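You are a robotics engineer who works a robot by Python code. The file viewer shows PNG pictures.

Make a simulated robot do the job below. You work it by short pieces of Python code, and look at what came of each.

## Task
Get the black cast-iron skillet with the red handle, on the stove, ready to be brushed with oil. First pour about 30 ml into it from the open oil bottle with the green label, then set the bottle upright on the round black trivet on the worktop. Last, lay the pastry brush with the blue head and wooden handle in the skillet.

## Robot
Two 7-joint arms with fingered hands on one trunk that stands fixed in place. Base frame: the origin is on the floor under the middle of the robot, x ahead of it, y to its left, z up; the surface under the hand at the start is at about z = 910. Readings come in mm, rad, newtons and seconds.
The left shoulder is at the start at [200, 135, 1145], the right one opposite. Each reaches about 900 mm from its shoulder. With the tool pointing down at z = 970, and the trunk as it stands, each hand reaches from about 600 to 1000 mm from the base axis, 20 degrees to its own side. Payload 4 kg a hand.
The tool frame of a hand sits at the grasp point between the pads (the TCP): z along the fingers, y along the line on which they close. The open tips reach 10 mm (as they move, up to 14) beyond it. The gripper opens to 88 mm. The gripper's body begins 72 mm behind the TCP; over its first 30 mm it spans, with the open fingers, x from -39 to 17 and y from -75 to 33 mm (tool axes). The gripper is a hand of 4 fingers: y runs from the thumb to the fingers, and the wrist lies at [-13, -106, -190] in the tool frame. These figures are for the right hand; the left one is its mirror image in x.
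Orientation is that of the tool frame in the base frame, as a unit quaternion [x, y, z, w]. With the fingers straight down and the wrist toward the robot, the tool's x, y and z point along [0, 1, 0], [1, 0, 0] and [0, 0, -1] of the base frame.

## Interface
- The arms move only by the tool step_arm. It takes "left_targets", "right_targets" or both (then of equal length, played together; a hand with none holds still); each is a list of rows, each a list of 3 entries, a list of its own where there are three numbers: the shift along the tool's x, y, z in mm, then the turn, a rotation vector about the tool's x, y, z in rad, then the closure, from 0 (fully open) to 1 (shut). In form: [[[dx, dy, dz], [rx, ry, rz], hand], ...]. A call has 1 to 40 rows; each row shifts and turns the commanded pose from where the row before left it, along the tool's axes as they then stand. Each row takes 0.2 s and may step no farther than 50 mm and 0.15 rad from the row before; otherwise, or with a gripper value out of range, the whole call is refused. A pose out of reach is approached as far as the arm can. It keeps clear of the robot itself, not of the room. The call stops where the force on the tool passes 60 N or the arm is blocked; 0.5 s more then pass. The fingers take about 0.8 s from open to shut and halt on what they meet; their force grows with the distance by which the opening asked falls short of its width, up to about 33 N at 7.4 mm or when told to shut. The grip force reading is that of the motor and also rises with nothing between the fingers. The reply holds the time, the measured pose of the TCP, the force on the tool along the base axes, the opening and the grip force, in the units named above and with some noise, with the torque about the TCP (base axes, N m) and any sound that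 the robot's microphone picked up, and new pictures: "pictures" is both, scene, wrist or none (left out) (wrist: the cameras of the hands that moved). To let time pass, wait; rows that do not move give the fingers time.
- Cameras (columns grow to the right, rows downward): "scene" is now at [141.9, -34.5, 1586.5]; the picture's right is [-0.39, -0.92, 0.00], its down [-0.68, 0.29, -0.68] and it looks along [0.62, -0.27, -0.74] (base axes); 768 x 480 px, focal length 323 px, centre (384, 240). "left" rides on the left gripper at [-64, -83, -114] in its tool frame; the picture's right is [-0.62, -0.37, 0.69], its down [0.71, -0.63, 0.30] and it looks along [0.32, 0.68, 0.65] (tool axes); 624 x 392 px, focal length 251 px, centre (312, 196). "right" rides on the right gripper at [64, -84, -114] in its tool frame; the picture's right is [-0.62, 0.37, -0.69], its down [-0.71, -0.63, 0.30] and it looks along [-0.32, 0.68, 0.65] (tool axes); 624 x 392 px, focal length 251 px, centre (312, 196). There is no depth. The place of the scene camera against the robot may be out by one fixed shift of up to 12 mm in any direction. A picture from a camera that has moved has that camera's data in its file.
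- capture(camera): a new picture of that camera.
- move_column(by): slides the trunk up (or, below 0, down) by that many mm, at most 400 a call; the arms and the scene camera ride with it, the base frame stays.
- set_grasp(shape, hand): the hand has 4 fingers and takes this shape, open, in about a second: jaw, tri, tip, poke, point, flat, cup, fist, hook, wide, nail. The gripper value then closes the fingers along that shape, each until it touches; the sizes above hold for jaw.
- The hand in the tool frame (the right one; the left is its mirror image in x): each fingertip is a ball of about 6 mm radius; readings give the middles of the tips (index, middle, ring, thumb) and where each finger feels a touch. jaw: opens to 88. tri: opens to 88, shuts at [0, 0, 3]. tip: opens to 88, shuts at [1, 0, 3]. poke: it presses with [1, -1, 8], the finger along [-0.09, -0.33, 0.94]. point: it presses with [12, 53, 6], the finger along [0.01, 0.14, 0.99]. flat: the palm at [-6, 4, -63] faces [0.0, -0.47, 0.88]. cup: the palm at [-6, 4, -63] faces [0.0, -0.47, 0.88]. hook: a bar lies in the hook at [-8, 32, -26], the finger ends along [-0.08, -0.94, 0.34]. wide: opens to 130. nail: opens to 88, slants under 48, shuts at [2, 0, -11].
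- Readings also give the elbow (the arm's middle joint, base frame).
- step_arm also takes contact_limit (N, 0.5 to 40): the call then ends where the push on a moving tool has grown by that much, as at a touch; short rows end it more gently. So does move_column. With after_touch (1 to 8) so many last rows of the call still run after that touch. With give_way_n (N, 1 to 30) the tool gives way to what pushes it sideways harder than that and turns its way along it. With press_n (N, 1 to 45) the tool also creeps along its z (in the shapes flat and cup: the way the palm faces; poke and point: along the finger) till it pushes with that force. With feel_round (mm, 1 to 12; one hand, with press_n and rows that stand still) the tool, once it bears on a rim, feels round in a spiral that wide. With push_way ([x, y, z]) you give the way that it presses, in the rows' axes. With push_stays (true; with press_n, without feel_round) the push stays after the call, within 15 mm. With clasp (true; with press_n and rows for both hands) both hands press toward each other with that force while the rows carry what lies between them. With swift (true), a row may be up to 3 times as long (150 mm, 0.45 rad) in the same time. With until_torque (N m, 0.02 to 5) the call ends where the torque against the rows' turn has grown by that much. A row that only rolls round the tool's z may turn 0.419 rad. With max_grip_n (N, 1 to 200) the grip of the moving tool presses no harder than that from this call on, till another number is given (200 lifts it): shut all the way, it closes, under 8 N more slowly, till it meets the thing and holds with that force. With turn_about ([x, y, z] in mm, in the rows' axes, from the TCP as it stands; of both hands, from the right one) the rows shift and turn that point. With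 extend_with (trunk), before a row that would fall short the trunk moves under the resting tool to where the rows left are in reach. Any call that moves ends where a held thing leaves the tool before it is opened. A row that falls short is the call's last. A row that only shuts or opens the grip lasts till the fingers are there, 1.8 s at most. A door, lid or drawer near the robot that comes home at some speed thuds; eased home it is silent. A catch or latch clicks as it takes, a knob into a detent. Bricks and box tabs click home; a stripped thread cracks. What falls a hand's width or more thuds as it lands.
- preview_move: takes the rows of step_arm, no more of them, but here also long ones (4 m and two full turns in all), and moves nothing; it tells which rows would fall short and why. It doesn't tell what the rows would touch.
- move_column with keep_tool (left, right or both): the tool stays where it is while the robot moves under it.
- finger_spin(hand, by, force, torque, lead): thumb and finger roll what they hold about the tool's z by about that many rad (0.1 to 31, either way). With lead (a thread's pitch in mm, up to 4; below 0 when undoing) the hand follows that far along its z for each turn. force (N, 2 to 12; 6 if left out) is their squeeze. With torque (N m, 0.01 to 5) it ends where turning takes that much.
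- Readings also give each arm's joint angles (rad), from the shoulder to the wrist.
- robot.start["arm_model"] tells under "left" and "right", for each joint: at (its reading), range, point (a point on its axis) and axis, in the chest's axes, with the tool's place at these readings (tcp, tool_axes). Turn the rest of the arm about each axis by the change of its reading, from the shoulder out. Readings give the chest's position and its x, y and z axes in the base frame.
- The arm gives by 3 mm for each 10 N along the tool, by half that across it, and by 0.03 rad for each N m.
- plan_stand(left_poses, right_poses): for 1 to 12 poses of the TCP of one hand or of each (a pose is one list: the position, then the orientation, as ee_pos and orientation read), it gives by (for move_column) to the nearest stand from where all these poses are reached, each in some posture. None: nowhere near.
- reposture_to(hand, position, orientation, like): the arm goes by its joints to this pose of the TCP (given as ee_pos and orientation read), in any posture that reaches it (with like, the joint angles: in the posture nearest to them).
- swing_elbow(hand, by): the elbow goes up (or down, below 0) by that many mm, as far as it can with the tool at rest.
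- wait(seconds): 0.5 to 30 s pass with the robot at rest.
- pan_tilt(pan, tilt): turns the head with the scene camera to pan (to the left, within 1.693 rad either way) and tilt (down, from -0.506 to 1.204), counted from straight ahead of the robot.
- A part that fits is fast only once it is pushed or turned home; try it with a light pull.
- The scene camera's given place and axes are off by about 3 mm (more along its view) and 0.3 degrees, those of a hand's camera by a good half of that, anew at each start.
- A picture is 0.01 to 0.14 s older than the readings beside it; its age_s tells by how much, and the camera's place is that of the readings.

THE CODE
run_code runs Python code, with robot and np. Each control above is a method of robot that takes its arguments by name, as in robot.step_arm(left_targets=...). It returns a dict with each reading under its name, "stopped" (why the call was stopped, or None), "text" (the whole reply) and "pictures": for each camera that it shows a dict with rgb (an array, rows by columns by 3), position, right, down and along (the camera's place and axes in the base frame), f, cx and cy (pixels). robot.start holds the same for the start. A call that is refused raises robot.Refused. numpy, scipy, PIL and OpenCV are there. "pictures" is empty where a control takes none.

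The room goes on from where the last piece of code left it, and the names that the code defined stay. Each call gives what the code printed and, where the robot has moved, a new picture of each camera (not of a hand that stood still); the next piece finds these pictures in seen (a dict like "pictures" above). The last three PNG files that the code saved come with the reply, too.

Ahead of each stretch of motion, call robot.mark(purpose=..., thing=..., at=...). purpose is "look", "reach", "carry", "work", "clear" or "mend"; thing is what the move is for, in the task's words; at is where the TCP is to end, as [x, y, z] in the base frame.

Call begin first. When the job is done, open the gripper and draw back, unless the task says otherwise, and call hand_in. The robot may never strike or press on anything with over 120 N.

Request:
begin()

```text
The code runs in /workdir/runs/start0.
clock: 0.0
left_ee_pos: [541.8, 67.0, 1214.1]
left_orientation: [0.707, 0.707, -0.001, 0.0]
left_ft_force: [0.0, -0.4, 0.5]
left_wrist_torque: [-0.04, -0.02, -0.02]
left_grip_width: 87.5
left_grasp_force: 0.0
left_shape: jaw
left_fingertips: [[-5.0, 49.4, 1.5], [9.8, 50.2, 2.0], [23.1, 50.3, -0.1], [-0.3, -49.9, 0.5]]
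left_joint angles: [-0.016, -0.291, 0.169, 2.279, -0.136, 0.518, 0.29]
left_elbow: [133.6, 131.3, 1498.9]
right_ee_pos: [474.9, -301.6, 1304.5]
right_orientation: [0.708, 0.707, -0.001, -0.001]
right_ft_force: [0.6, 0.4, 0.2]
right_wrist_torque: [-0.04, 0.0, -0.01]
right_grip_width: 87.9
right_grasp_force: 0.0
right_shape: jaw
right_fingertips: [[4.9, 48.7, 1.6], [-8.6, 50.1, 2.9], [-23.8, 50.0, 0.2], [-0.4, -49.8, 0.3]]
right_joint angles: [0.511, -0.325, -0.223, 2.012, 0.419, 0.988, -0.892]
right_elbow: [125.5, -101.2, 1497.7]
trunk travel left (down, up): [-600.0, 170.0]
chest position: [200.2, 0.6, 1144.9]
chest axes: [[1.0, -0.0002, -0.0009], [0.0002, 1.0, 0.0001], [0.0009, -0.0001, 1.0]]
head pan, tilt: [-0.403, 0.827]
at 0 s; pictures: scene, right, left
```

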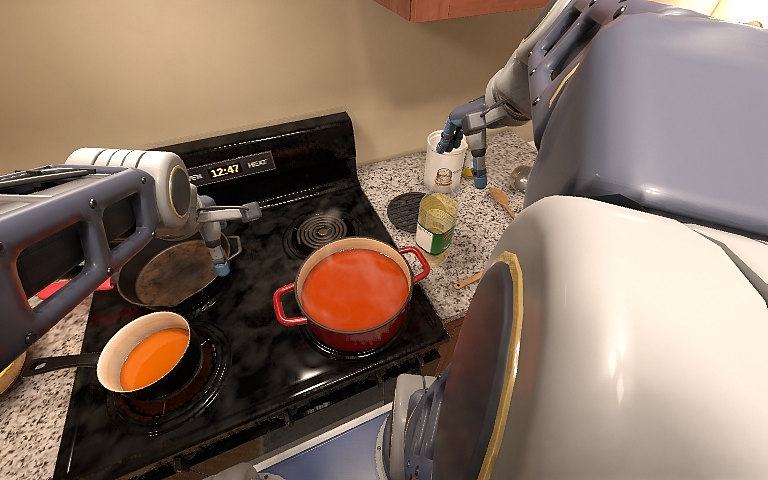

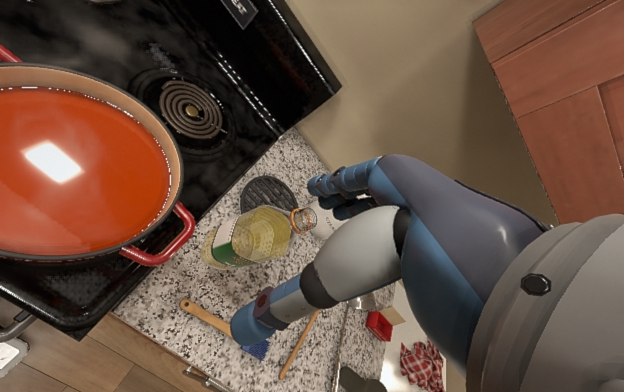

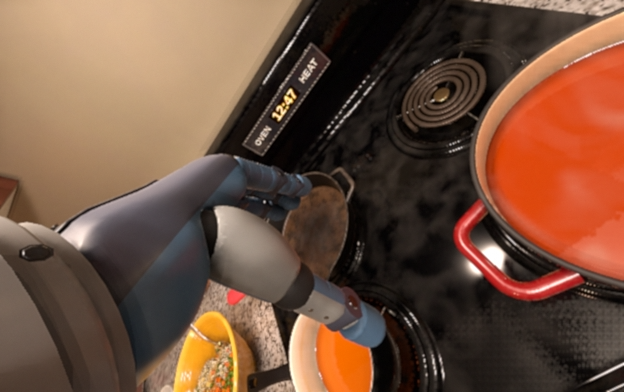

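```python
import numpy as np, cv2, json
from PIL import Image
S=robot.start
print(S.keys())
for k,p in S['pictures'].items():
    print(k,{a:(np.round(b,4).tolist() if a!='rgb' else b.shape) for a,b in p.items()})
print(S['arm_model'])
def save(p,name,box=None,sc=2):
    im=Image.fromarray(np.array(p['rgb']).astype(np.uint8))
    if box: im=im.crop(box)
    im=im.resize((int(im.width*sc),int(im.height*sc)),Image.LANCZOS); im.save(name)
P0=S['pictures']
save(P0['scene'],'a.png',(350,100,560,340),5)
save(P0['right'],'b.png',(140,140,420,392),4)
save(P0['scene'],'c.png',(0,150,300,440),4)
```

```text
dict_keys(['stopped', 'text', 'clock', 'left_ee_pos', 'left_orientation', 'left_ft_force', 'left_wrist_torque', 'left_grip_width', 'left_grasp_force', 'left_shape', 'left_fingertips', 'left_joint angles', 'left_elbow', 'right_ee_pos', 'right_orientation', 'right_ft_force', 'right_wrist_torque', 'right_grip_width', 'right_grasp_force', 'right_shape', 'right_fingertips', 'right_joint angles', 'right_elbow', 'trunk travel left (down, up)', 'chest position', 'chest axes', 'head pan, tilt', 'pictures', 'arm_model'])
scene {'position': [141.9, -34.5, 1586.5], 'right': [-0.3925, -0.9198, 0.0003], 'down': [-0.6772, 0.2888, -0.6767], 'along': [0.6224, -0.2658, -0.7362], 'f': 322.8, 'cx': 384.0, 'cy': 240.0, 'age_s': 0.034, 'rgb': (480, 768, 3)}
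right {'position': [389.2, -238.9, 1418.3], 'right': [0.3687, -0.6202, 0.6925], 'down': [-0.6306, -0.7142, -0.3038], 'along': [0.6829, -0.3247, -0.6543], 'f': 251.2, 'cx': 312.0, 'cy': 196.0, 'age_s': 0.046, 'rgb': (392, 624, 3)}
left {'position': [459.2, 2.9, 1327.3], 'right': [-0.3701, -0.6198, -0.6919], 'down': [-0.6303, 0.7147, -0.303], 'along': [0.6823, 0.324, -0.6553], 'f': 251.2, 'cx': 312.0, 'cy': 196.0, 'age_s': 0.039, 'rgb': (392, 624, 3)}
{'left': {'at': [-0.01571, -0.29095, 0.1686, 2.27957, -0.13683, 0.51766, 0.2899], 'range': [[-2.16421, 2.16421], [-1.46608, 2.05949], [-2.56563, 2.56563], [0.03491, 2.56563], [-2.86234, 2.86234], [-2.00713, 2.00713], [-3.00197, 3.00197]], 'point': [[-0.9, 135.1, -149.6], [-1.0, 135.1, 0.4], [-32.1, 135.6, 104.0], [-69.9, 130.0, 356.1], [37.0, 111.3, 348.1], [233.0, 80.5, 259.5], [275.1, 80.5, 203.6]], 'axis': [[-0.0009, 0.0001, 1.0], [0.0157, 0.9999, -0.0001], [0.2877, -0.0046, -0.9577], [0.1762, 0.9832, 0.0482], [-0.9019, 0.1416, 0.408], [0.2283, 0.9583, 0.172], [-0.6024, 0.0002, 0.7982]], 'slides': [False, False, False, False, False, False, False], 'tcp': [339.0, 67.8, 69.7], 'tool_axes': [[0.0001, 1.0, -0.0002], [1.0, -0.0001, 0.0007], [0.0007, -0.0002, -1.0]]}, 'right': {'at': [0.51103, -0.32446, -0.2241, 2.01254, 0.41975, 0.98786, -0.89186], 'range': [[-2.16421, 2.16421], [-1.46608, 2.05949], [-2.56563, 2.56563], [0.03491, 2.56563], [-2.86234, 2.86234], [-2.00713, 2.00713], [-3.00197, 3.00197]], 'point': [[-0.9, -134.9, -149.5], [-1.0, -134.9, 0.5], [-31.2, -118.0, 102.9], [-75.8, -102.6, 353.5], [2.6, -174.1, 377.5], [165.4, -315.5, 350.7], [207.6, -315.5, 294.8]], 'axis': [[0.0009, -0.0001, -1.0], [0.4891, 0.8722, 0.0004], [-0.2789, 0.156, 0.9476], [0.6606, 0.7473, 0.0714], [0.7493, -0.6506, -0.1235], [0.622, 0.6274, 0.4685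], [0.6022, -0.0009, -0.7983]], 'slides': [False, False, False, False, False, False, False], 'tcp': [271.5, -303.1, 160.9], 'tool_axes': [[0.0011, 1.0, -0.0003], [1.0, -0.0011, 0.0005], [0.0005, -0.0003, -1.0]]}}
at 0 s; pictures: a.png, b.png, c.png
```

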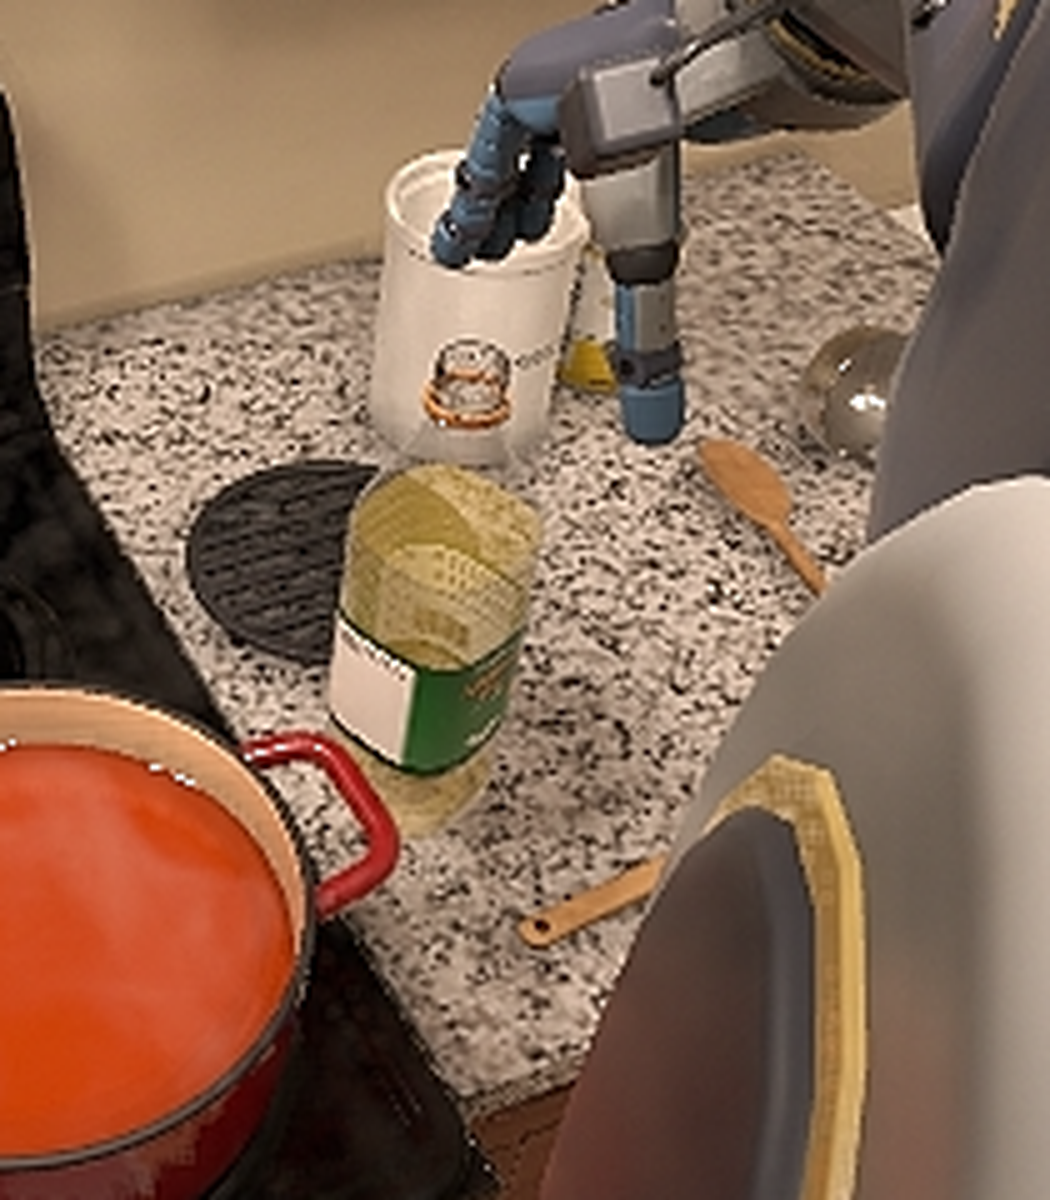

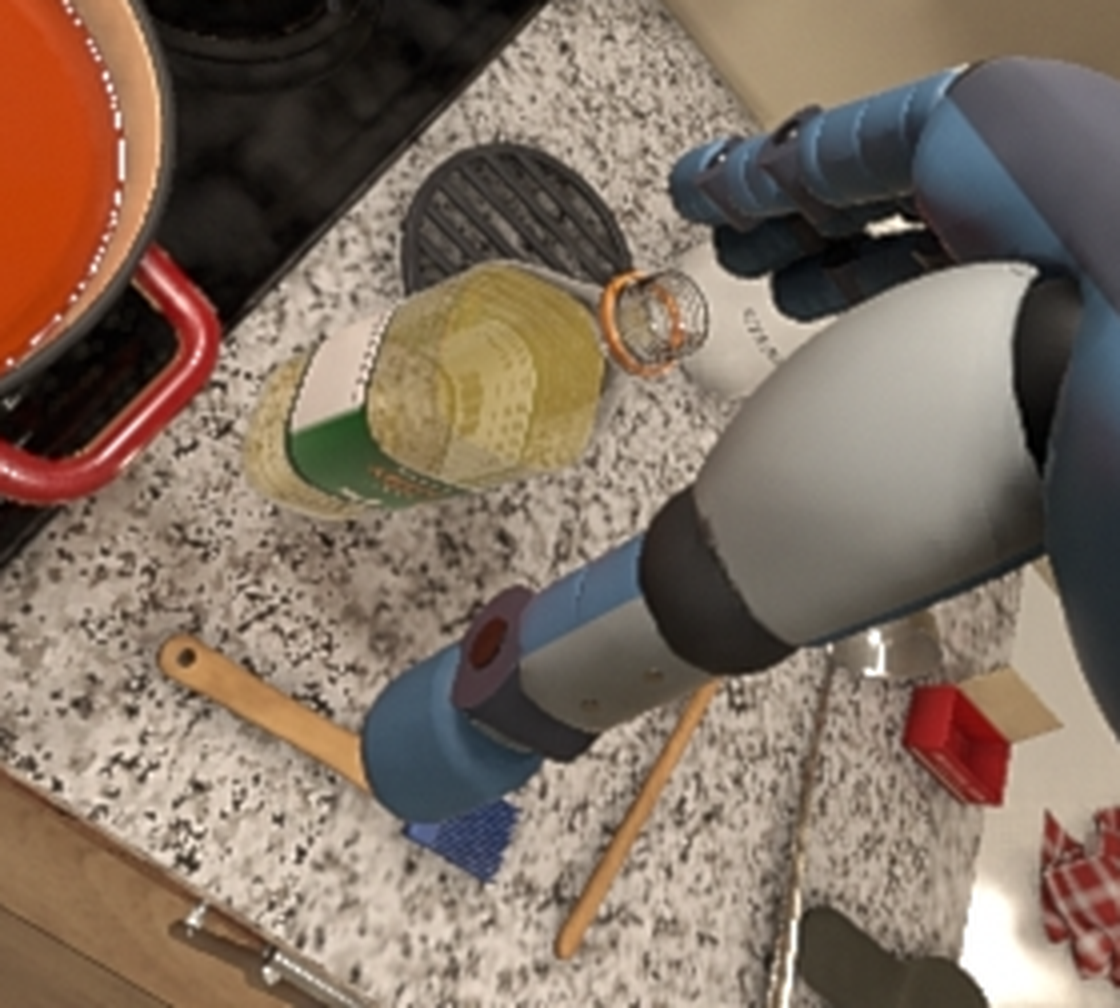

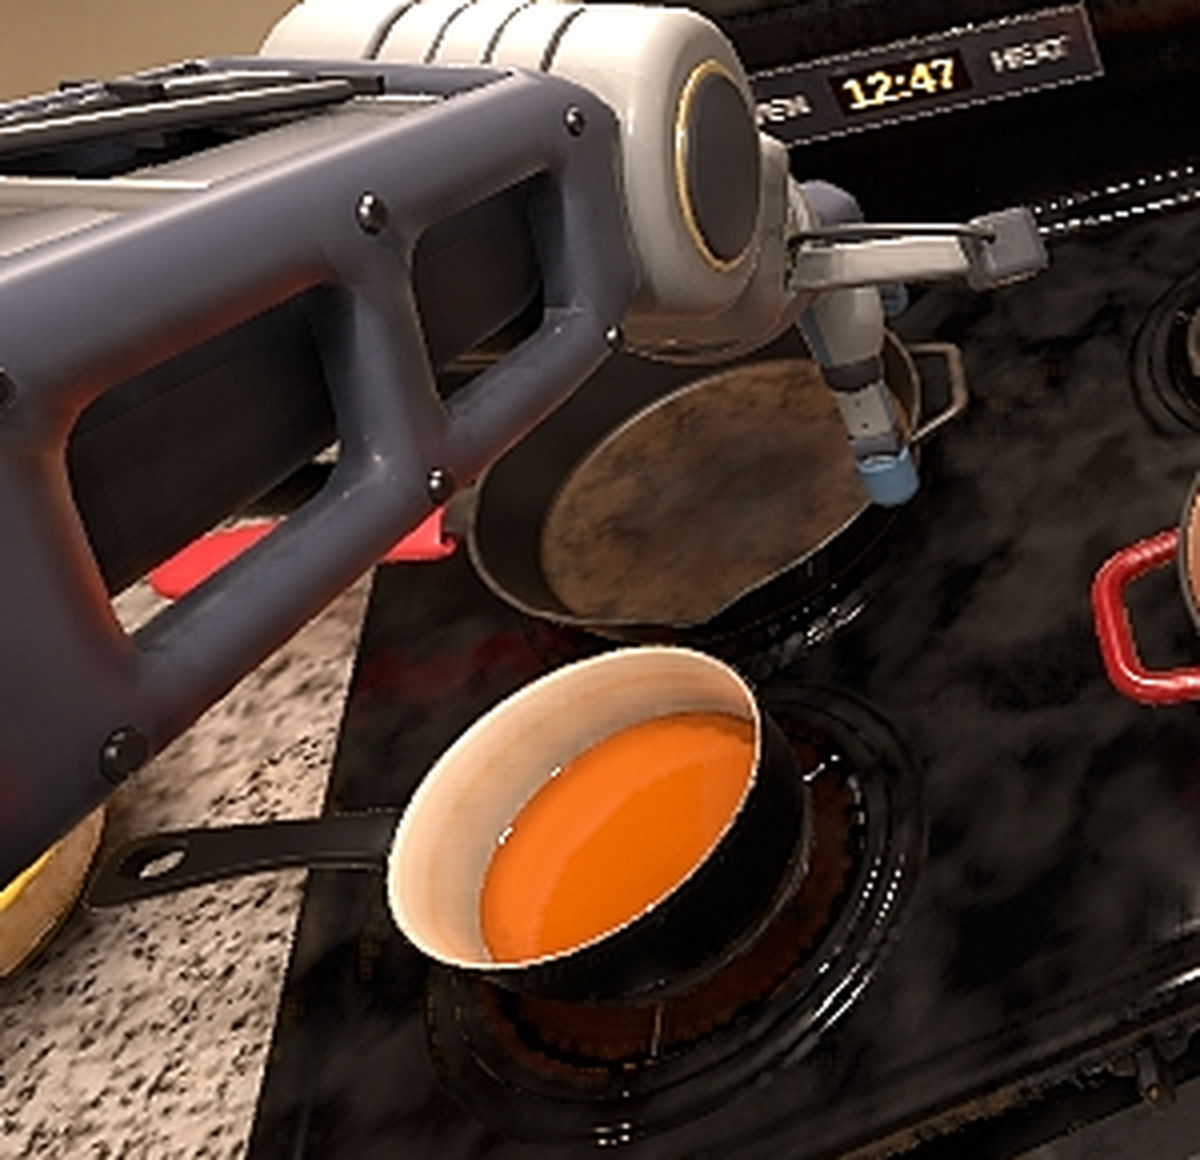

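```python
from scipy.spatial.transform import Rotation as Rot
np.set_printoptions(precision=1,suppress=True,linewidth=150)
def ray(p,u,v):
    d=np.array(p['along'])+np.array(p['right'])*(u-p['cx'])/p['f']+np.array(p['down'])*(v-p['cy'])/p['f']
    return np.array(p['position'],float),d/np.linalg.norm(d)
def onz(p,u,v,z):
    o,d=ray(p,u,v); return o+d*(z-o[2])/d[2]
def proj(p,X):
    X=np.array(X,float)-np.array(p['position']); z=X@np.array(p['along'])
    return np.stack([p['cx']+p['f']*(X@np.array(p['right']))/z,p['cy']+p['f']*(X@np.array(p['down']))/z],-1)
def tri(*obs):
    A=np.zeros((3,3));b=np.zeros(3);R=[]
    for p,u,v in obs:
        o,d=ray(p,u,v);M=np.eye(3)-np.outer(d,d);A+=M;b+=M@o;R.append((o,M))
    X=np.linalg.solve(A,b)
    return X,[round(float(np.linalg.norm(M@(X-o))),1) for o,M in R]
sc,rc,lc=P0['scene'],P0['right'],P0['left']
A=lambda u,v:(sc,350+u/5-0.5,100+v/5-0.5)
B=lambda u,v:(rc,140+u/4-0.5,140+v/4-0.5)
C=lambda u,v:(sc,u/4-0.5,150+v/4-0.5)
print('brush hole',tri(A(541,926),B(186,657)))
print('mouth',tri(A(472,363),B(670,316)))
print('ring',tri(A(467,398),B(641,323)))
print('label corner top',tri(A(415,668),B(366,407)))
print('label corner bottom',tri(A(405,765),B(291,433)))
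print('trivet',[onz(*A(*q),915) for q in [(186,555),(310,461),(300,662),(230,490)]])
print('trivet',[onz(*B(*q),915) for q in [(403,250),(500,143),(630,250),(440,170),(590,190)]])
print('brush',[onz(*B(*q),915) for q in [(160,650),(360,770),(405,832),(488,882),(518,815)]])
print('skillet floor',[onz(*C(*q),935) for q in [(540,545),(700,380),(800,360),(600,620),(895,440)]])
print('skillet rim',[onz(*C(*q),975) for q in [(468,530),(530,615),(690,627),(870,505),(920,400),(900,330)]])
save(lc,'a.png',(180,100,420,392),4)
save(lc,'b.png',None,2)
save(rc,'c.png',None,2)
```

```text
brush hole (array([ 485.7, -375.3,  937. ]), [0.4, 0.4])
mouth (array([ 575.2, -349. , 1212.3]), [2.7, 2.7])
ring (array([ 584.2, -354.5, 1188.5]), [1.6, 1.6])
label corner top (array([ 564.5, -336.1, 1057.4]), [1.3, 1.3])
label corner bottom (array([ 563.9, -336.5,  990.9]), [0.6, 0.6])
trivet [array([ 820. , -333.1,  915. ]), array([ 872. , -444.2,  915. ]), array([ 709.9, -357.3,  915. ]), array([ 865.8, -383.8,  915. ])]
trivet [array([ 718.7, -335.3,  915. ]), array([ 829.7, -337.2,  915. ]), array([ 851.6, -457.1,  915. ]), array([ 778.5, -320.1,  915. ]), array([ 861.7, -406.6,  915. ])]
brush [array([ 486.7, -370. ,  915. ]), array([ 495.2, -483.1,  915. ]), array([ 485.6, -521. ,  915. ]), array([ 489.2, -577. ,  915. ]), array([ 521.6, -576.1,  915. ])]
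skillet floor [array([791.4, 346. , 935. ]), array([899.9, 258.3, 935. ]), array([893. , 195.4, 935. ]), array([719.1, 309.4, 935. ]), array([793.2, 141.3, 935. ])]
skillet rim [array([779.4, 361.6, 975. ]), array([702.1, 323.6, 975. ]), array([659.7, 243.2, 975. ]), array([707.5, 147.9, 975. ]), array([780.9, 113.4, 975. ]), array([849.9, 119.8, 975. ])]
at 0 s; pictures: a.png, b.png, c.png
```

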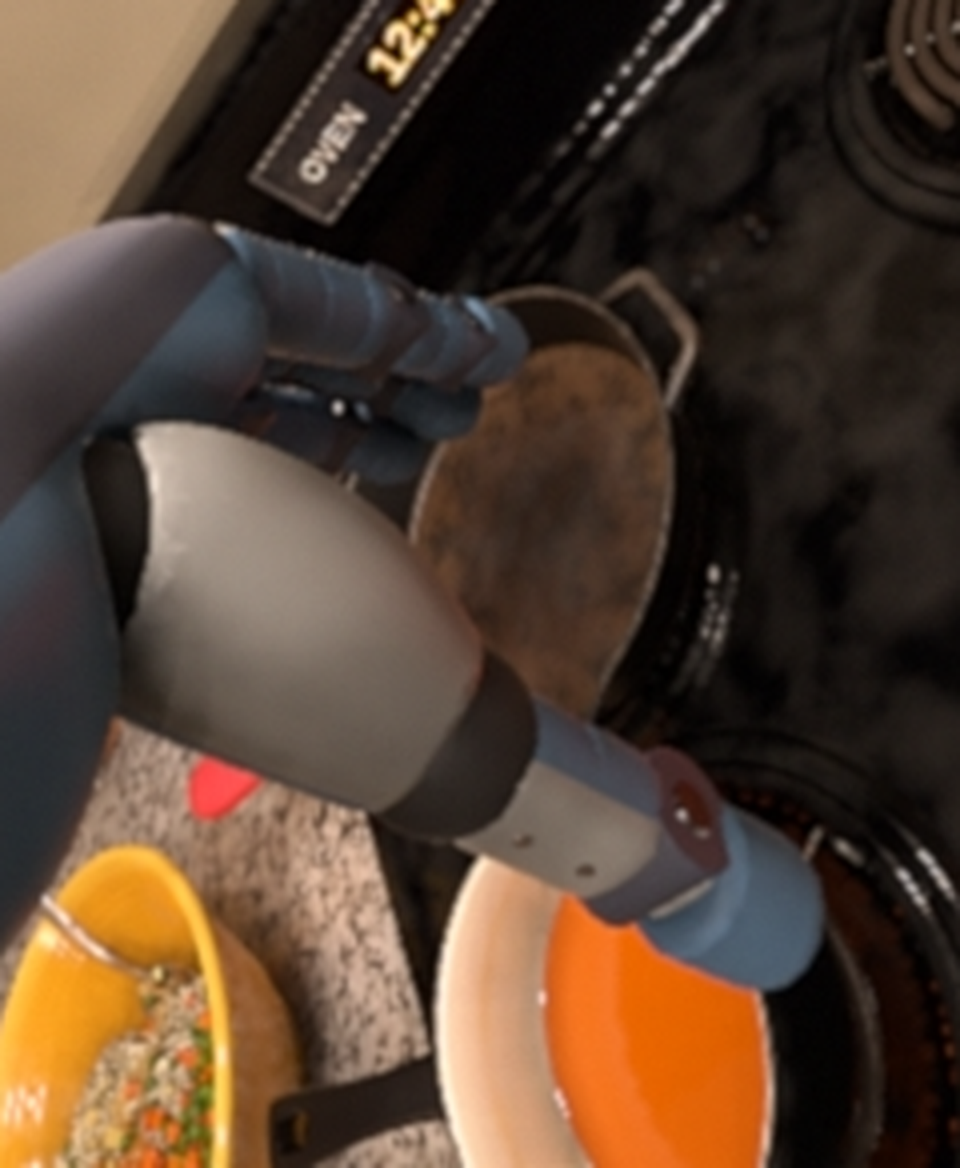

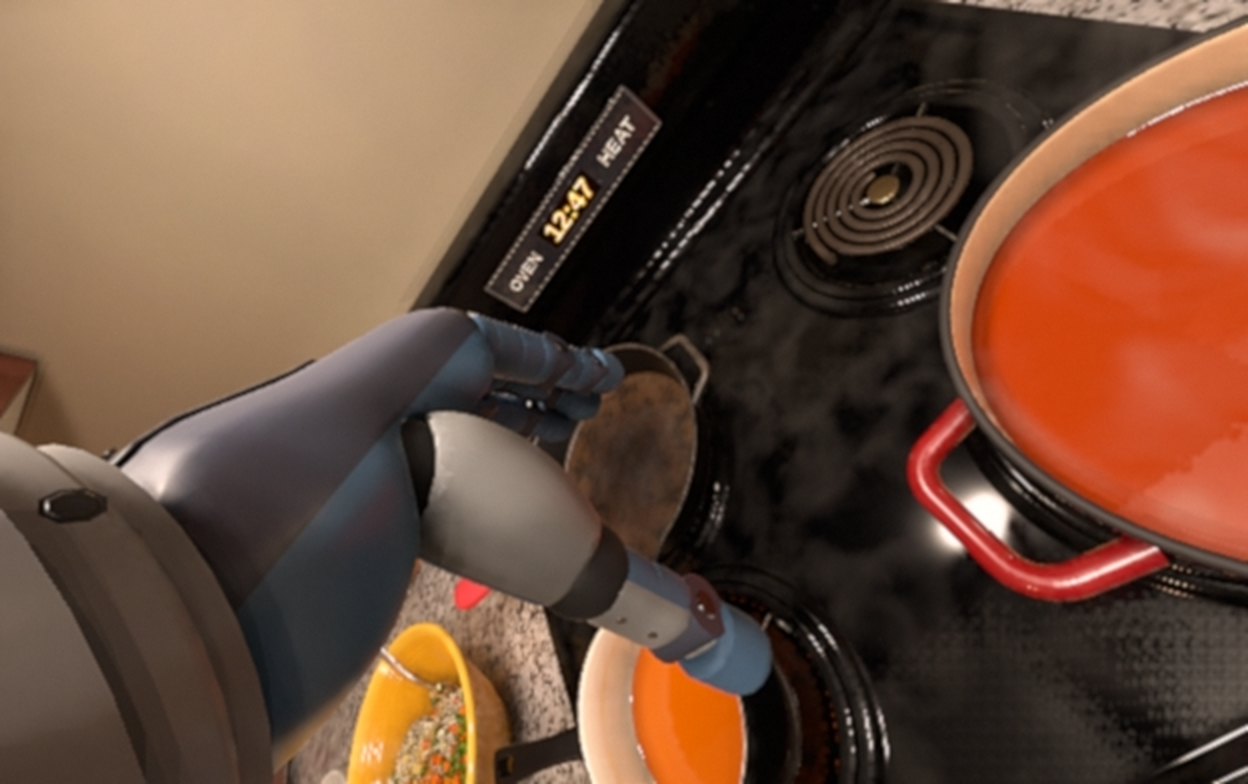

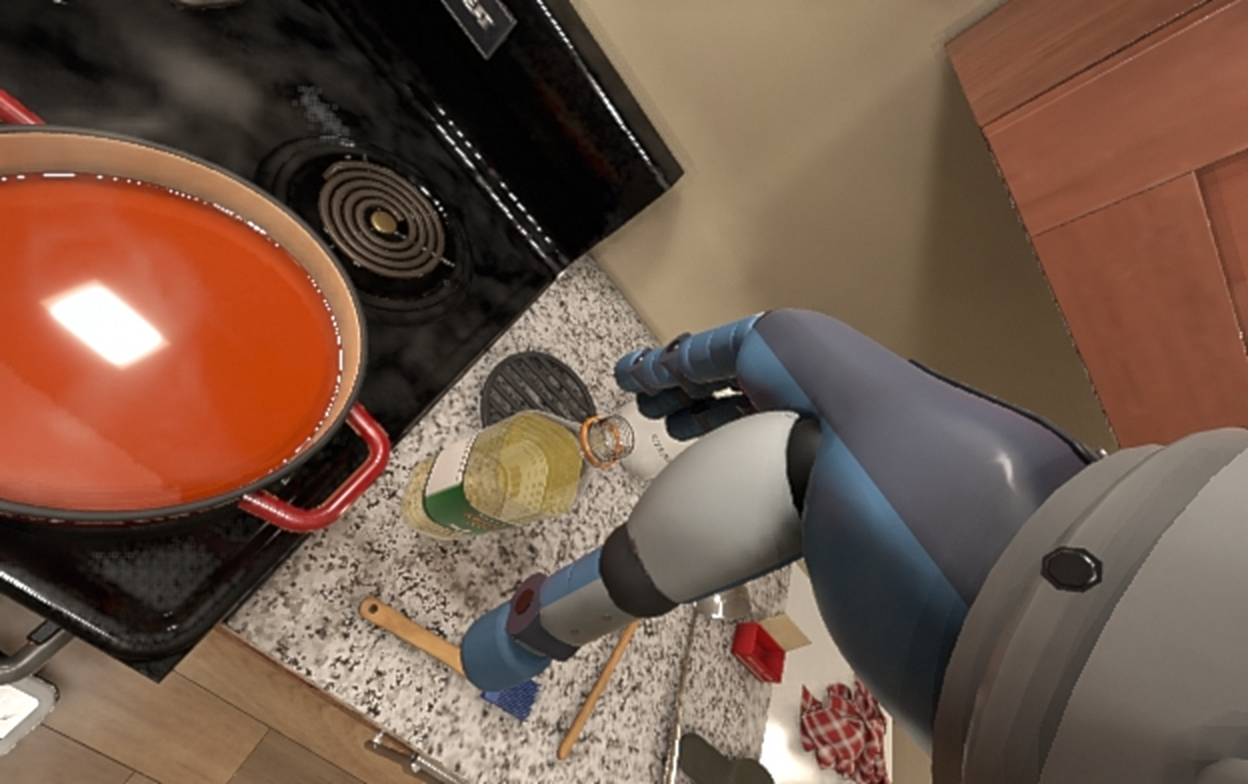

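```python
def pose(r,h): return np.array(r[h+'_ee_pos'],float),Rot.from_quat(r[h+'_orientation']).as_matrix()
for h in ['left','right']:
    p,R=pose(S,h)
    for t in S[h+'_fingertips']:
        X=p+R@np.array(t); print(h,X,proj(sc,X),proj(P0[h],X))
print(A(653,412)[1:],A(452,248)[1:],C(888,478)[1:])
L2=lambda u,v:(lc,u/2-0.5,v/2-0.5)
R2=lambda u,v:(rc,u/2-0.5,v/2-0.5)
print('burner L+R',tri(L2(883,189),R2(383,222)))
print('display corner L+R',tri(L2(660,124),R2(487,58)),tri(L2(622,86),R2(443,3)))
save(sc,'a.png',(170,100,450,380),4)
save(sc,'b.png',(200,230,250,290),12)
save(sc,'c.png',(425,130,500,200),12)
```

```text
left [ 591.2   62.  1212.5] [222.3 225.8] [303.7 187.6]
left [ 592.    76.8 1212. ] [212.8 228.2] [291.9 201.3]
left [ 592.1   90.1 1214.1] [203.5 229.5] [279.6 212.7]
left [ 491.9   66.7 1213.7] [224.1 270.9] [369.7 323.1]
right [ 523.6 -296.8 1302.8] [441.1 151.1] [319.3 184.8]
right [ 525.  -310.3 1301.5] [447.9 149.5] [329.5 197.1]
right [ 524.9 -325.5 1304.2] [456.3 146.1] [343.7 210.1]
right [ 425.1 -301.9 1304.3] [479.6 184.6] [256.1 315.8]
(480.1, 181.9) (439.9, 149.1) (221.5, 269.0)
burner L+R (array([ 782.3, -120.9,  939.7]), [2.8, 2.8])
display corner L+R (array([ 975.8,  -50.4, 1044.3]), [1.5, 1.5]) (array([ 835.9,  -41.2, 1147.5]), [15.3, 15.3])
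at 0 s; pictures: a.png, b.png, c.png
```

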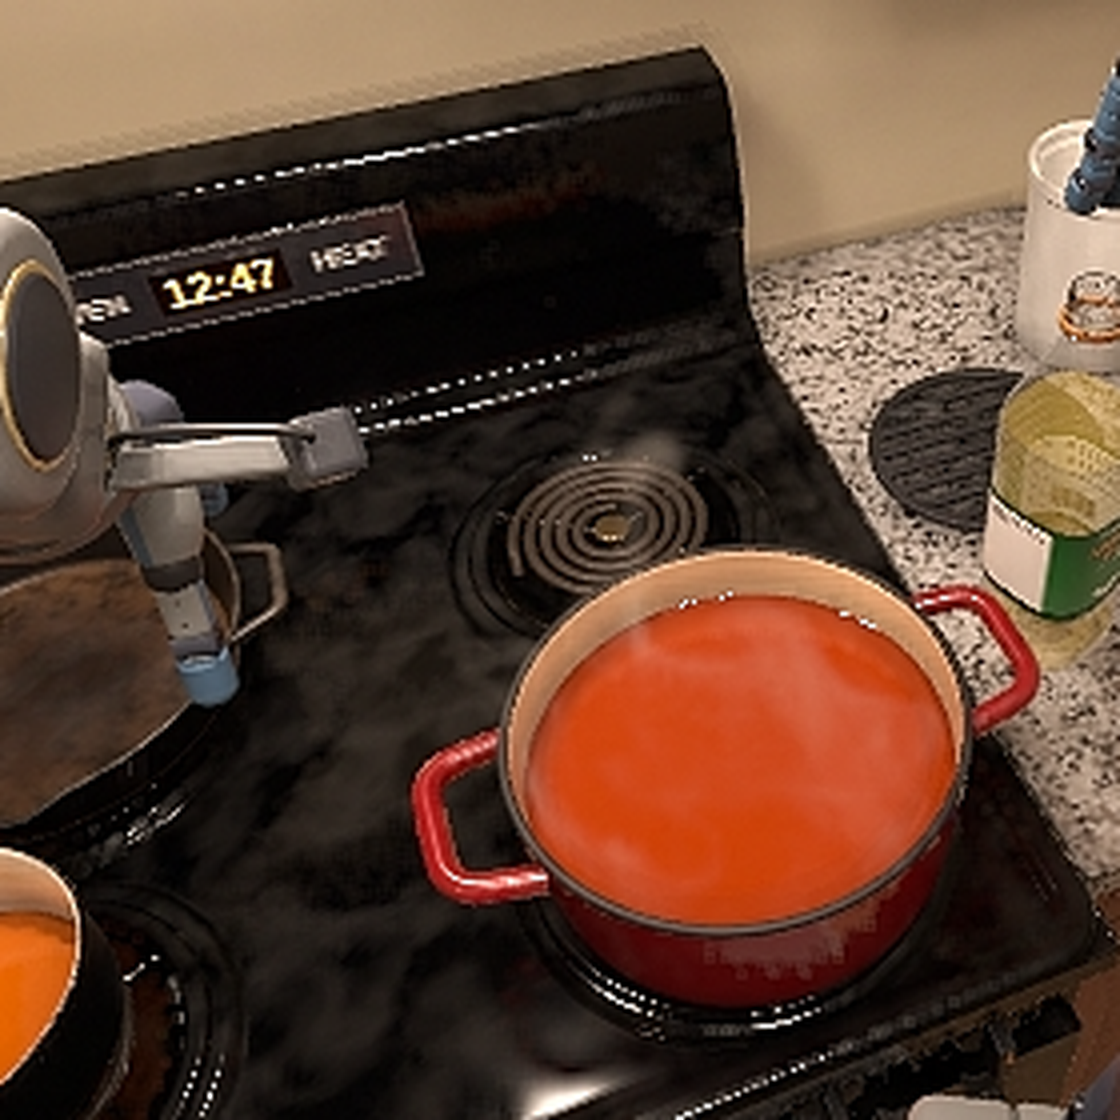

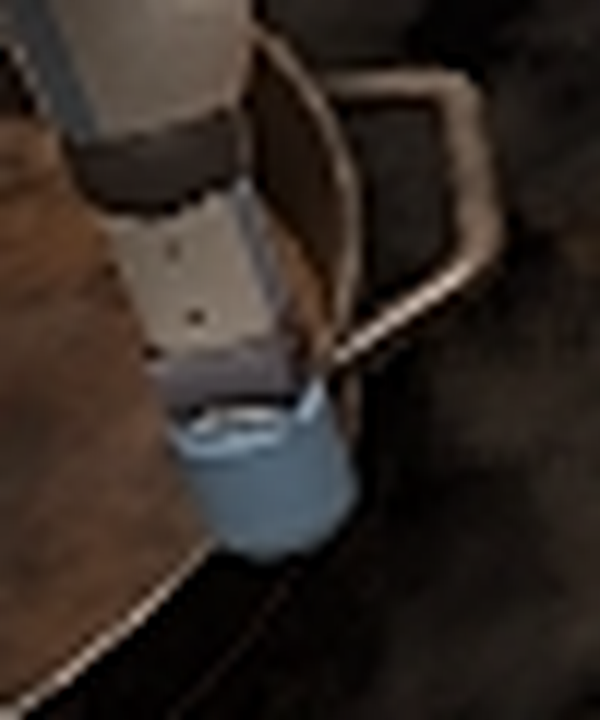

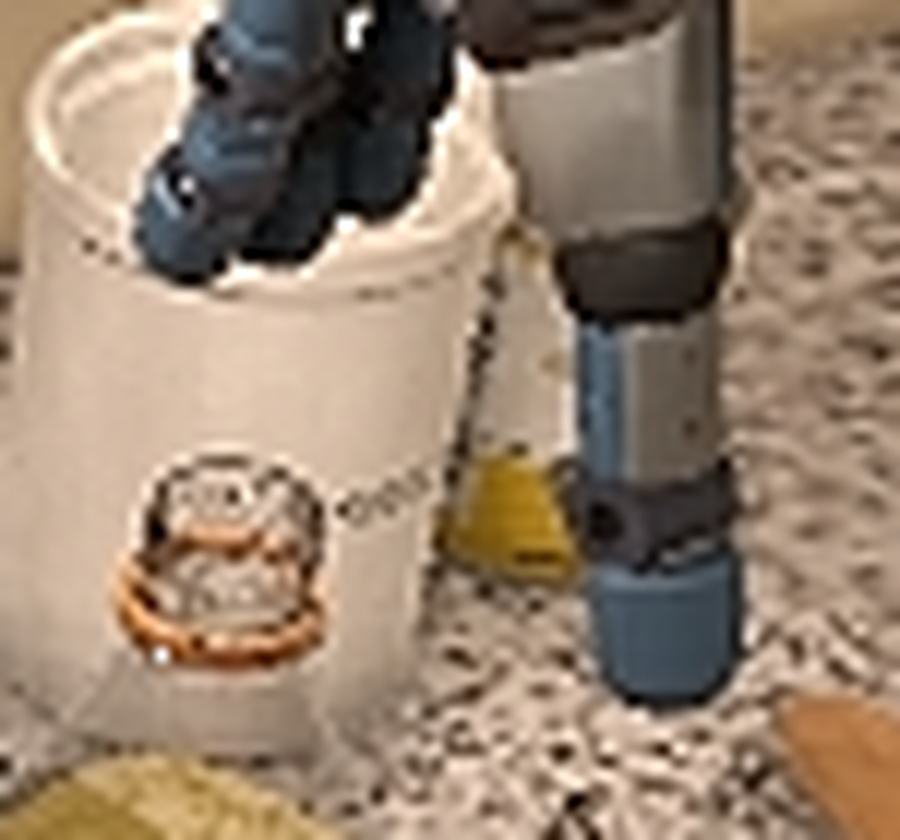

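```python
from scipy.optimize import least_squares
D=lambda u,v:('scene',170+u/4,100+v/4)
a_=lambda u,v:('scene',350+u/5,100+v/5)
b_=lambda u,v:('right',140+u/4,140+v/4)
c_=lambda u,v:('scene',u/4,150+v/4)
l2=lambda u,v:('left',u/2,v/2)
r2=lambda u,v:('right',u/2,v/2)
l4=lambda u,v:('left',180+u/4,100+v/4)
feat={'burner':[D(610,527),l2(883,189),r2(383,222)],
'dispBR':[D(424,273),l2(660,124),r2(487,58)],
'dispTR':[D(405,204),l2(622,86)],
'hole':[a_(541,926),b_(186,657)],
'lab1':[a_(415,668),b_(366,407)],'lab2':[a_(405,765),b_(291,433)],
'ring':[('scene',425+220/12,130+600/12),b_(641,323)],
'mouth':[('scene',425+236/12,130+512/12),b_(673,314)],
'hh1':[('scene',200+458/12,230+88/12),l4(640,275)],'hh2':[('scene',200+482/12,230+250/12),l4(692,340)],
'sphole':[c_(160,865),l4(293,1137)],
}
known=[(('scene',200+268/12,230+485/12),[491.9,66.7,1213.7]),(('scene',425+666/12,130+640/12),[425.1,-301.9,1304.3]),(('scene',425+182/12,130+238/12),[523.6,-296.8,1302.8])]
def adj(p,t,w):
    q=dict(p);R=Rot.from_rotvec(w).as_matrix()
    q['position']=np.array(p['position'])+t
    for k in['right','down','along']:q[k]=R@np.array(p[k])
    return q
names=list(feat);cams=['scene','left','right']
X0=np.concatenate([tri(*[(P0[c],u,v) for c,u,v in feat[n]])[0] for n in names])
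def camsof(x): return {c:adj(P0[c],x[6*i:6*i+3],x[6*i+3:6*i+6]*1e-3) for i,c in enumerate(cams)}
def res(x):
    Cc=camsof(x);r=[]
    for i,n in enumerate(names):
        for c,u,v in feat[n]: r+=list((proj(Cc[c],x[18+3*i:21+3*i])-[u,v])/0.6)
    for (c,u,v),X in known: r+=list((proj(Cc[c],X)-[u,v])/1.3)
    r+=list(x[0:3]/7)+list(x[3:6]/4)+list(x[6:9]/2)+list(x[9:12]/3)+list(x[12:15]/2)+list(x[15:18]/3)
    r.append((x[18+3*3+2]-920)/5)
    return np.array(r)
s=least_squares(res,np.r_[np.zeros(18),X0]);x=s.x
print(x[:18].reshape(3,6),s.cost)
for i,n in enumerate(names):print(n,x[18+3*i:21+3*i])
print(res(x))
CC=camsof(x);SH=x[:6].copy()
def fitcirc(pts,c0,z=None):
    def rr(q):
        zz=q[3] if z is None else z
        return [np.linalg.norm(onz(CC[c] if isinstance(c,str) else c,u,v,zz)[:2]-q[:2])-q[2] for c,u,v in pts]
    s=least_squares(rr,c0);return s.x,np.abs(s.fun).max()
print('bigpot',fitcirc([D(500,740),D(560,865),D(740,935),D(900,870),D(973,730),D(900,600),D(740,549),D(580,610),l2(940,310),l2(1020,155),l2(1000,450),l2(1150,550),l2(1200,37),r2(367,340),r2(200,155),r2(20,124),r2(250,493),r2(80,523)],[550,-130,130,1060]))
print('saucepan',fitcirc([c_(388,870),c_(480,970),c_(650,905),c_(758,740),c_(650,646),c_(470,735),l4(436,1030),l4(470,870),l4(772,1060),l4(450,1140)],[550,230,80,1020]))
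print('skillet',fitcirc([c_(468,530),c_(530,615),c_(800,565),c_(870,507),c_(920,400),c_(900,330),c_(490,465),l4(550,288),l4(630,330),l4(673,480),l4(650,600),l4(600,700)],[780,230,125,980]))
print('skillet floor',fitcirc([c_(540,545),c_(700,380),c_(790,360),c_(580,615),c_(600,440),l4(570,344),l4(635,365),l4(412,530),l4(440,445)],[780,230,105,940]))
print('trivet',fitcirc([a_(186,555),a_(310,461),a_(300,662),a_(230,490),a_(230,635),b_(403,250),b_(500,143),b_(630,250),b_(440,170),b_(590,190)],[780,-390,80,920]))
```

```text
[[-0.2 -2.4 -2.4  3.6 -0.9  1.3]
 [-0.8 -1.5 -0.6 -1.1  0.5 -1.8]
 [ 1.6  0.1  0.7 -1.3 -0.4  0.1]] 6.225687447196857
burner [ 781.7 -122.8  940.2]
dispBR [ 975.6  -53.1 1044. ]
dispTR [ 989.9  -54.6 1092.9]
hole [ 491.  -381.7  920.9]
lab1 [ 573.3 -342.6 1042.3]
lab2 [ 572.5 -342.3  974.8]
ring [ 603.3 -367.8 1167.2]
mouth [ 595.8 -363.9 1191.4]
hh1 [815.1  89.5 974.5]
hh2 [744.2  85.1 994.4]
sphole [ 589.5  443.3 1008.5]
[ 0.9  0.   0.   0.4  0.2 -0.6 -0.7  0.5 -0.3 -0.6 -0.2  0.5 -0.8 -0.3  0.6 -0.2 -0.2  0.2  0.1  0.1  0.5  0.2 -0.  -0.4 -1.1 -0.3  0.1  0.8  0.
  0.   0.  -0.   0.7  0.4  0.  -0.5 -0.2 -0.1  0.1 -0.   0.4  0.1 -0.3  0.1 -0.2 -0.2  0.3  0.1  0.7 -0.2 -0.7 -0.1  0.7 -0.2 -0.  -0.3 -0.3  0.9
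 -0.2  0.3 -0.4 -0.7 -0.3 -0.4  0.2 -0.6  0.8  0.   0.4 -0.4 -0.1  0.   0.2]
bigpot (array([ 519. , -130. ,  118.4, 1048.7]), np.float64(4.910050502728254))
saucepan (array([ 549.9,  270. ,   76.4, 1010.9]), np.float64(2.3056154445560395))
skillet (array([ 765. ,  223.9,  120.5, 1000.4]), np.float64(2.258412084188251))
skillet floor (array([816.1, 249.2, 109.4, 910.9]), np.float64(2.343923363429056))
trivet (array([ 767.9, -411.3,   91.7,  922.8]), np.float64(2.029088760696723))
at 0 s; pictures: none, as the robot has not moved
```

```python
def view(p,box,scl,curves=(),pts=(),name='a.png',gain=1.0):
    im=np.clip(np.array(p['rgb']).astype(float)*gain,0,255).astype(np.uint8)[box[1]:box[3],box[0]:box[2]]
    im=cv2.resize(im,None,fx=scl,fy=scl,interpolation=cv2.INTER_CUBIC)
    for i,c in enumerate(curves):
        uv=(proj(p,c)-box[:2])*scl
        cv2.polylines(im,[np.round(uv).astype(np.int32)],False,[(0,255,255),(255,0,255),(0,255,0)][i%3],1,cv2.LINE_AA)
    for X in pts:
        uv=(proj(p,X)-box[:2])*scl;cv2.circle(im,tuple(np.round(uv).astype(int).tolist()),4,(255,0,0),1)
    Image.fromarray(im).save(name)
def circ(c,r,R=np.eye(3)):
    t=np.linspace(0,2*np.pi,73);return np.array(c)+(R@np.stack([r*np.cos(t),r*np.sin(t),0*t])).T
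view(CC['scene'],(405,160,470,275),10,name='a.png')
view(CC['right'],(195,190,325,280),9,name='b.png')
```

```text
at 0 s; pictures: a.png, b.png
```

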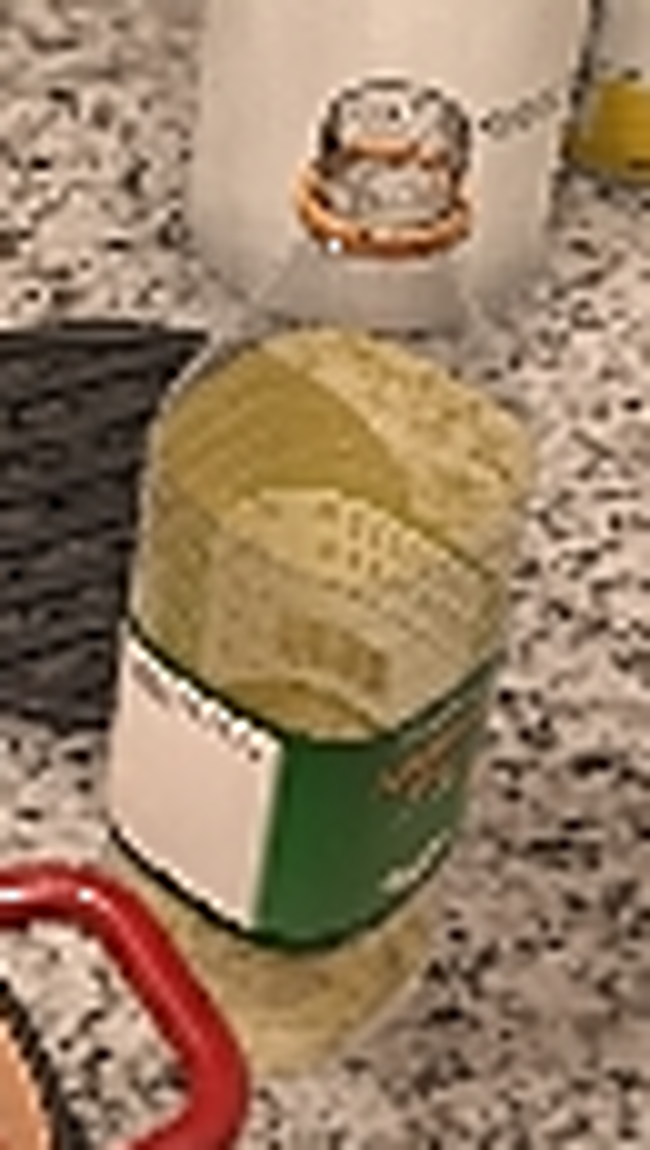

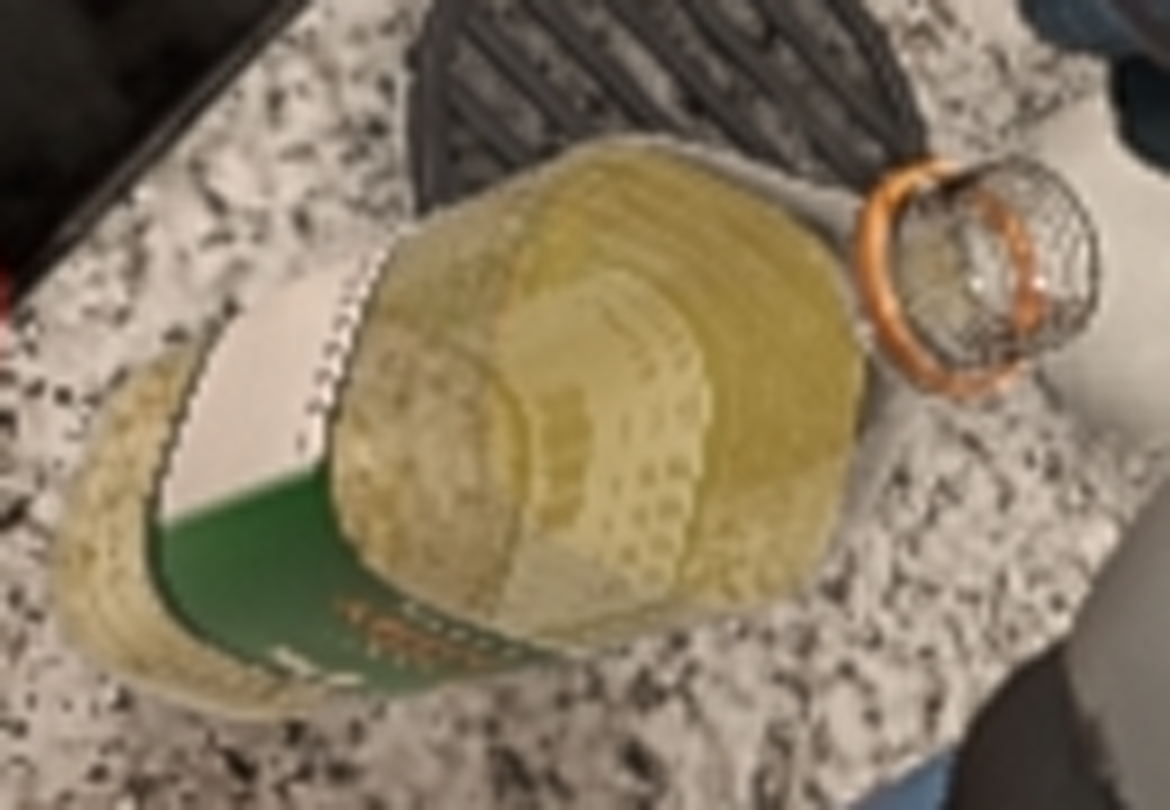

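```python
sA=lambda L:[('scene',405+u/10,160+v/10) for u,v in L]
rB=lambda L:[('right',195+u/9,190+v/9) for u,v in L]
top=sA([(128,620),(180,672),(230,705),(290,733),(350,742),(400,728),(450,695),(497,655),(240,497),(300,487),(360,500),(430,535),(490,580)])+rB([(395,240),(360,320),(335,420),(330,470),(345,535),(400,590),(470,625),(550,650),(600,270),(660,290),(700,350),(712,410),(700,490),(680,580)])
bot=sA([(110,830),(160,885),(210,920),(260,947),(300,953),(350,937),(400,905),(445,860)])+rB([(225,315),(185,400),(158,480),(148,540),(165,600),(220,650),(300,680)])
base=rB([(130,380),(80,470),(55,560),(70,640),(150,695),(250,718)])+sA([(290,1075),(350,1035),(420,965)])
oil=sA([(160,445),(200,380),(270,340),(330,328),(400,345),(470,385),(525,440)])+rB([(630,148),(700,165),(800,230),(855,320),(862,380),(840,500),(810,580),(520,240),(560,170)])
def sq(P,c,a,b,yaw,n):
    d=P[:2]-c;cs,sn=np.cos(yaw),np.sin(yaw);u=d[0]*cs+d[1]*sn;v=-d[0]*sn+d[1]*cs
    return ((abs(u/a)**n+abs(v/b)**n)**(1/n)-1)*(a+b)/2
def rr(q):
    c=q[:2];a,b,yaw,n,zt,zb,z0,zo,so,zr,zm=q[2:]
    r=[sq(onz(CC[k],u,v,zt),c,a,b,yaw,n) for k,u,v in top]+[sq(onz(CC[k],u,v,zb),c,a,b,yaw,n) for k,u,v in bot]
    r+=[0.5*sq(onz(CC[k],u,v,z0),c,a-1,b-1,yaw,n) for k,u,v in base]+[sq(onz(CC[k],u,v,zo),c,a*so,b*so,yaw,n) for k,u,v in oil]
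    for k,u,v in feat['ring']: r+=list(proj(CC[k],[*c,zr])-[u,v])
    for k,u,v in feat['mouth']: r+=list(proj(CC[k],[*c,zm])-[u,v])
    return r
s=least_squares(rr,[600,-365,38,38,0.2,3,1040,975,920,1110,0.95,1167,1190]);q=s.x
print(np.round(q,2).tolist(),np.std(s.fun))
def sqc(c,a,b,yaw,n,z):
    t=np.linspace(0,2*np.pi,97);u=a*np.sign(np.cos(t))*abs(np.cos(t))**(2/n);v=b*np.sign(np.sin(t))*abs(np.sin(t))**(2/n)
    return np.stack([c[0]+u*np.cos(yaw)-v*np.sin(yaw),c[1]+u*np.sin(yaw)+v*np.cos(yaw),z+0*t],1)
cv=[sqc(q[:2],q[2],q[3],q[4],q[5],z) for z in q[6:9]]+[sqc(q[:2],q[2]*q[10],q[3]*q[10],q[4],q[5],q[9]),circ([*q[:2],q[11]],18),circ([*q[:2],q[12]],14)]
view(CC['scene'],(405,160,470,275),10,cv,name='a.png')
view(CC['right'],(195,190,325,280),9,cv,name='b.png')
```

```text
[604.82, -369.2, 39.12, 39.62, 0.38, 3.11, 1045.17, 970.88, 921.52, 1096.36, 0.96, 1165.32, 1182.4] 0.6739972000380431
at 0 s; pictures: a.png, b.png
```

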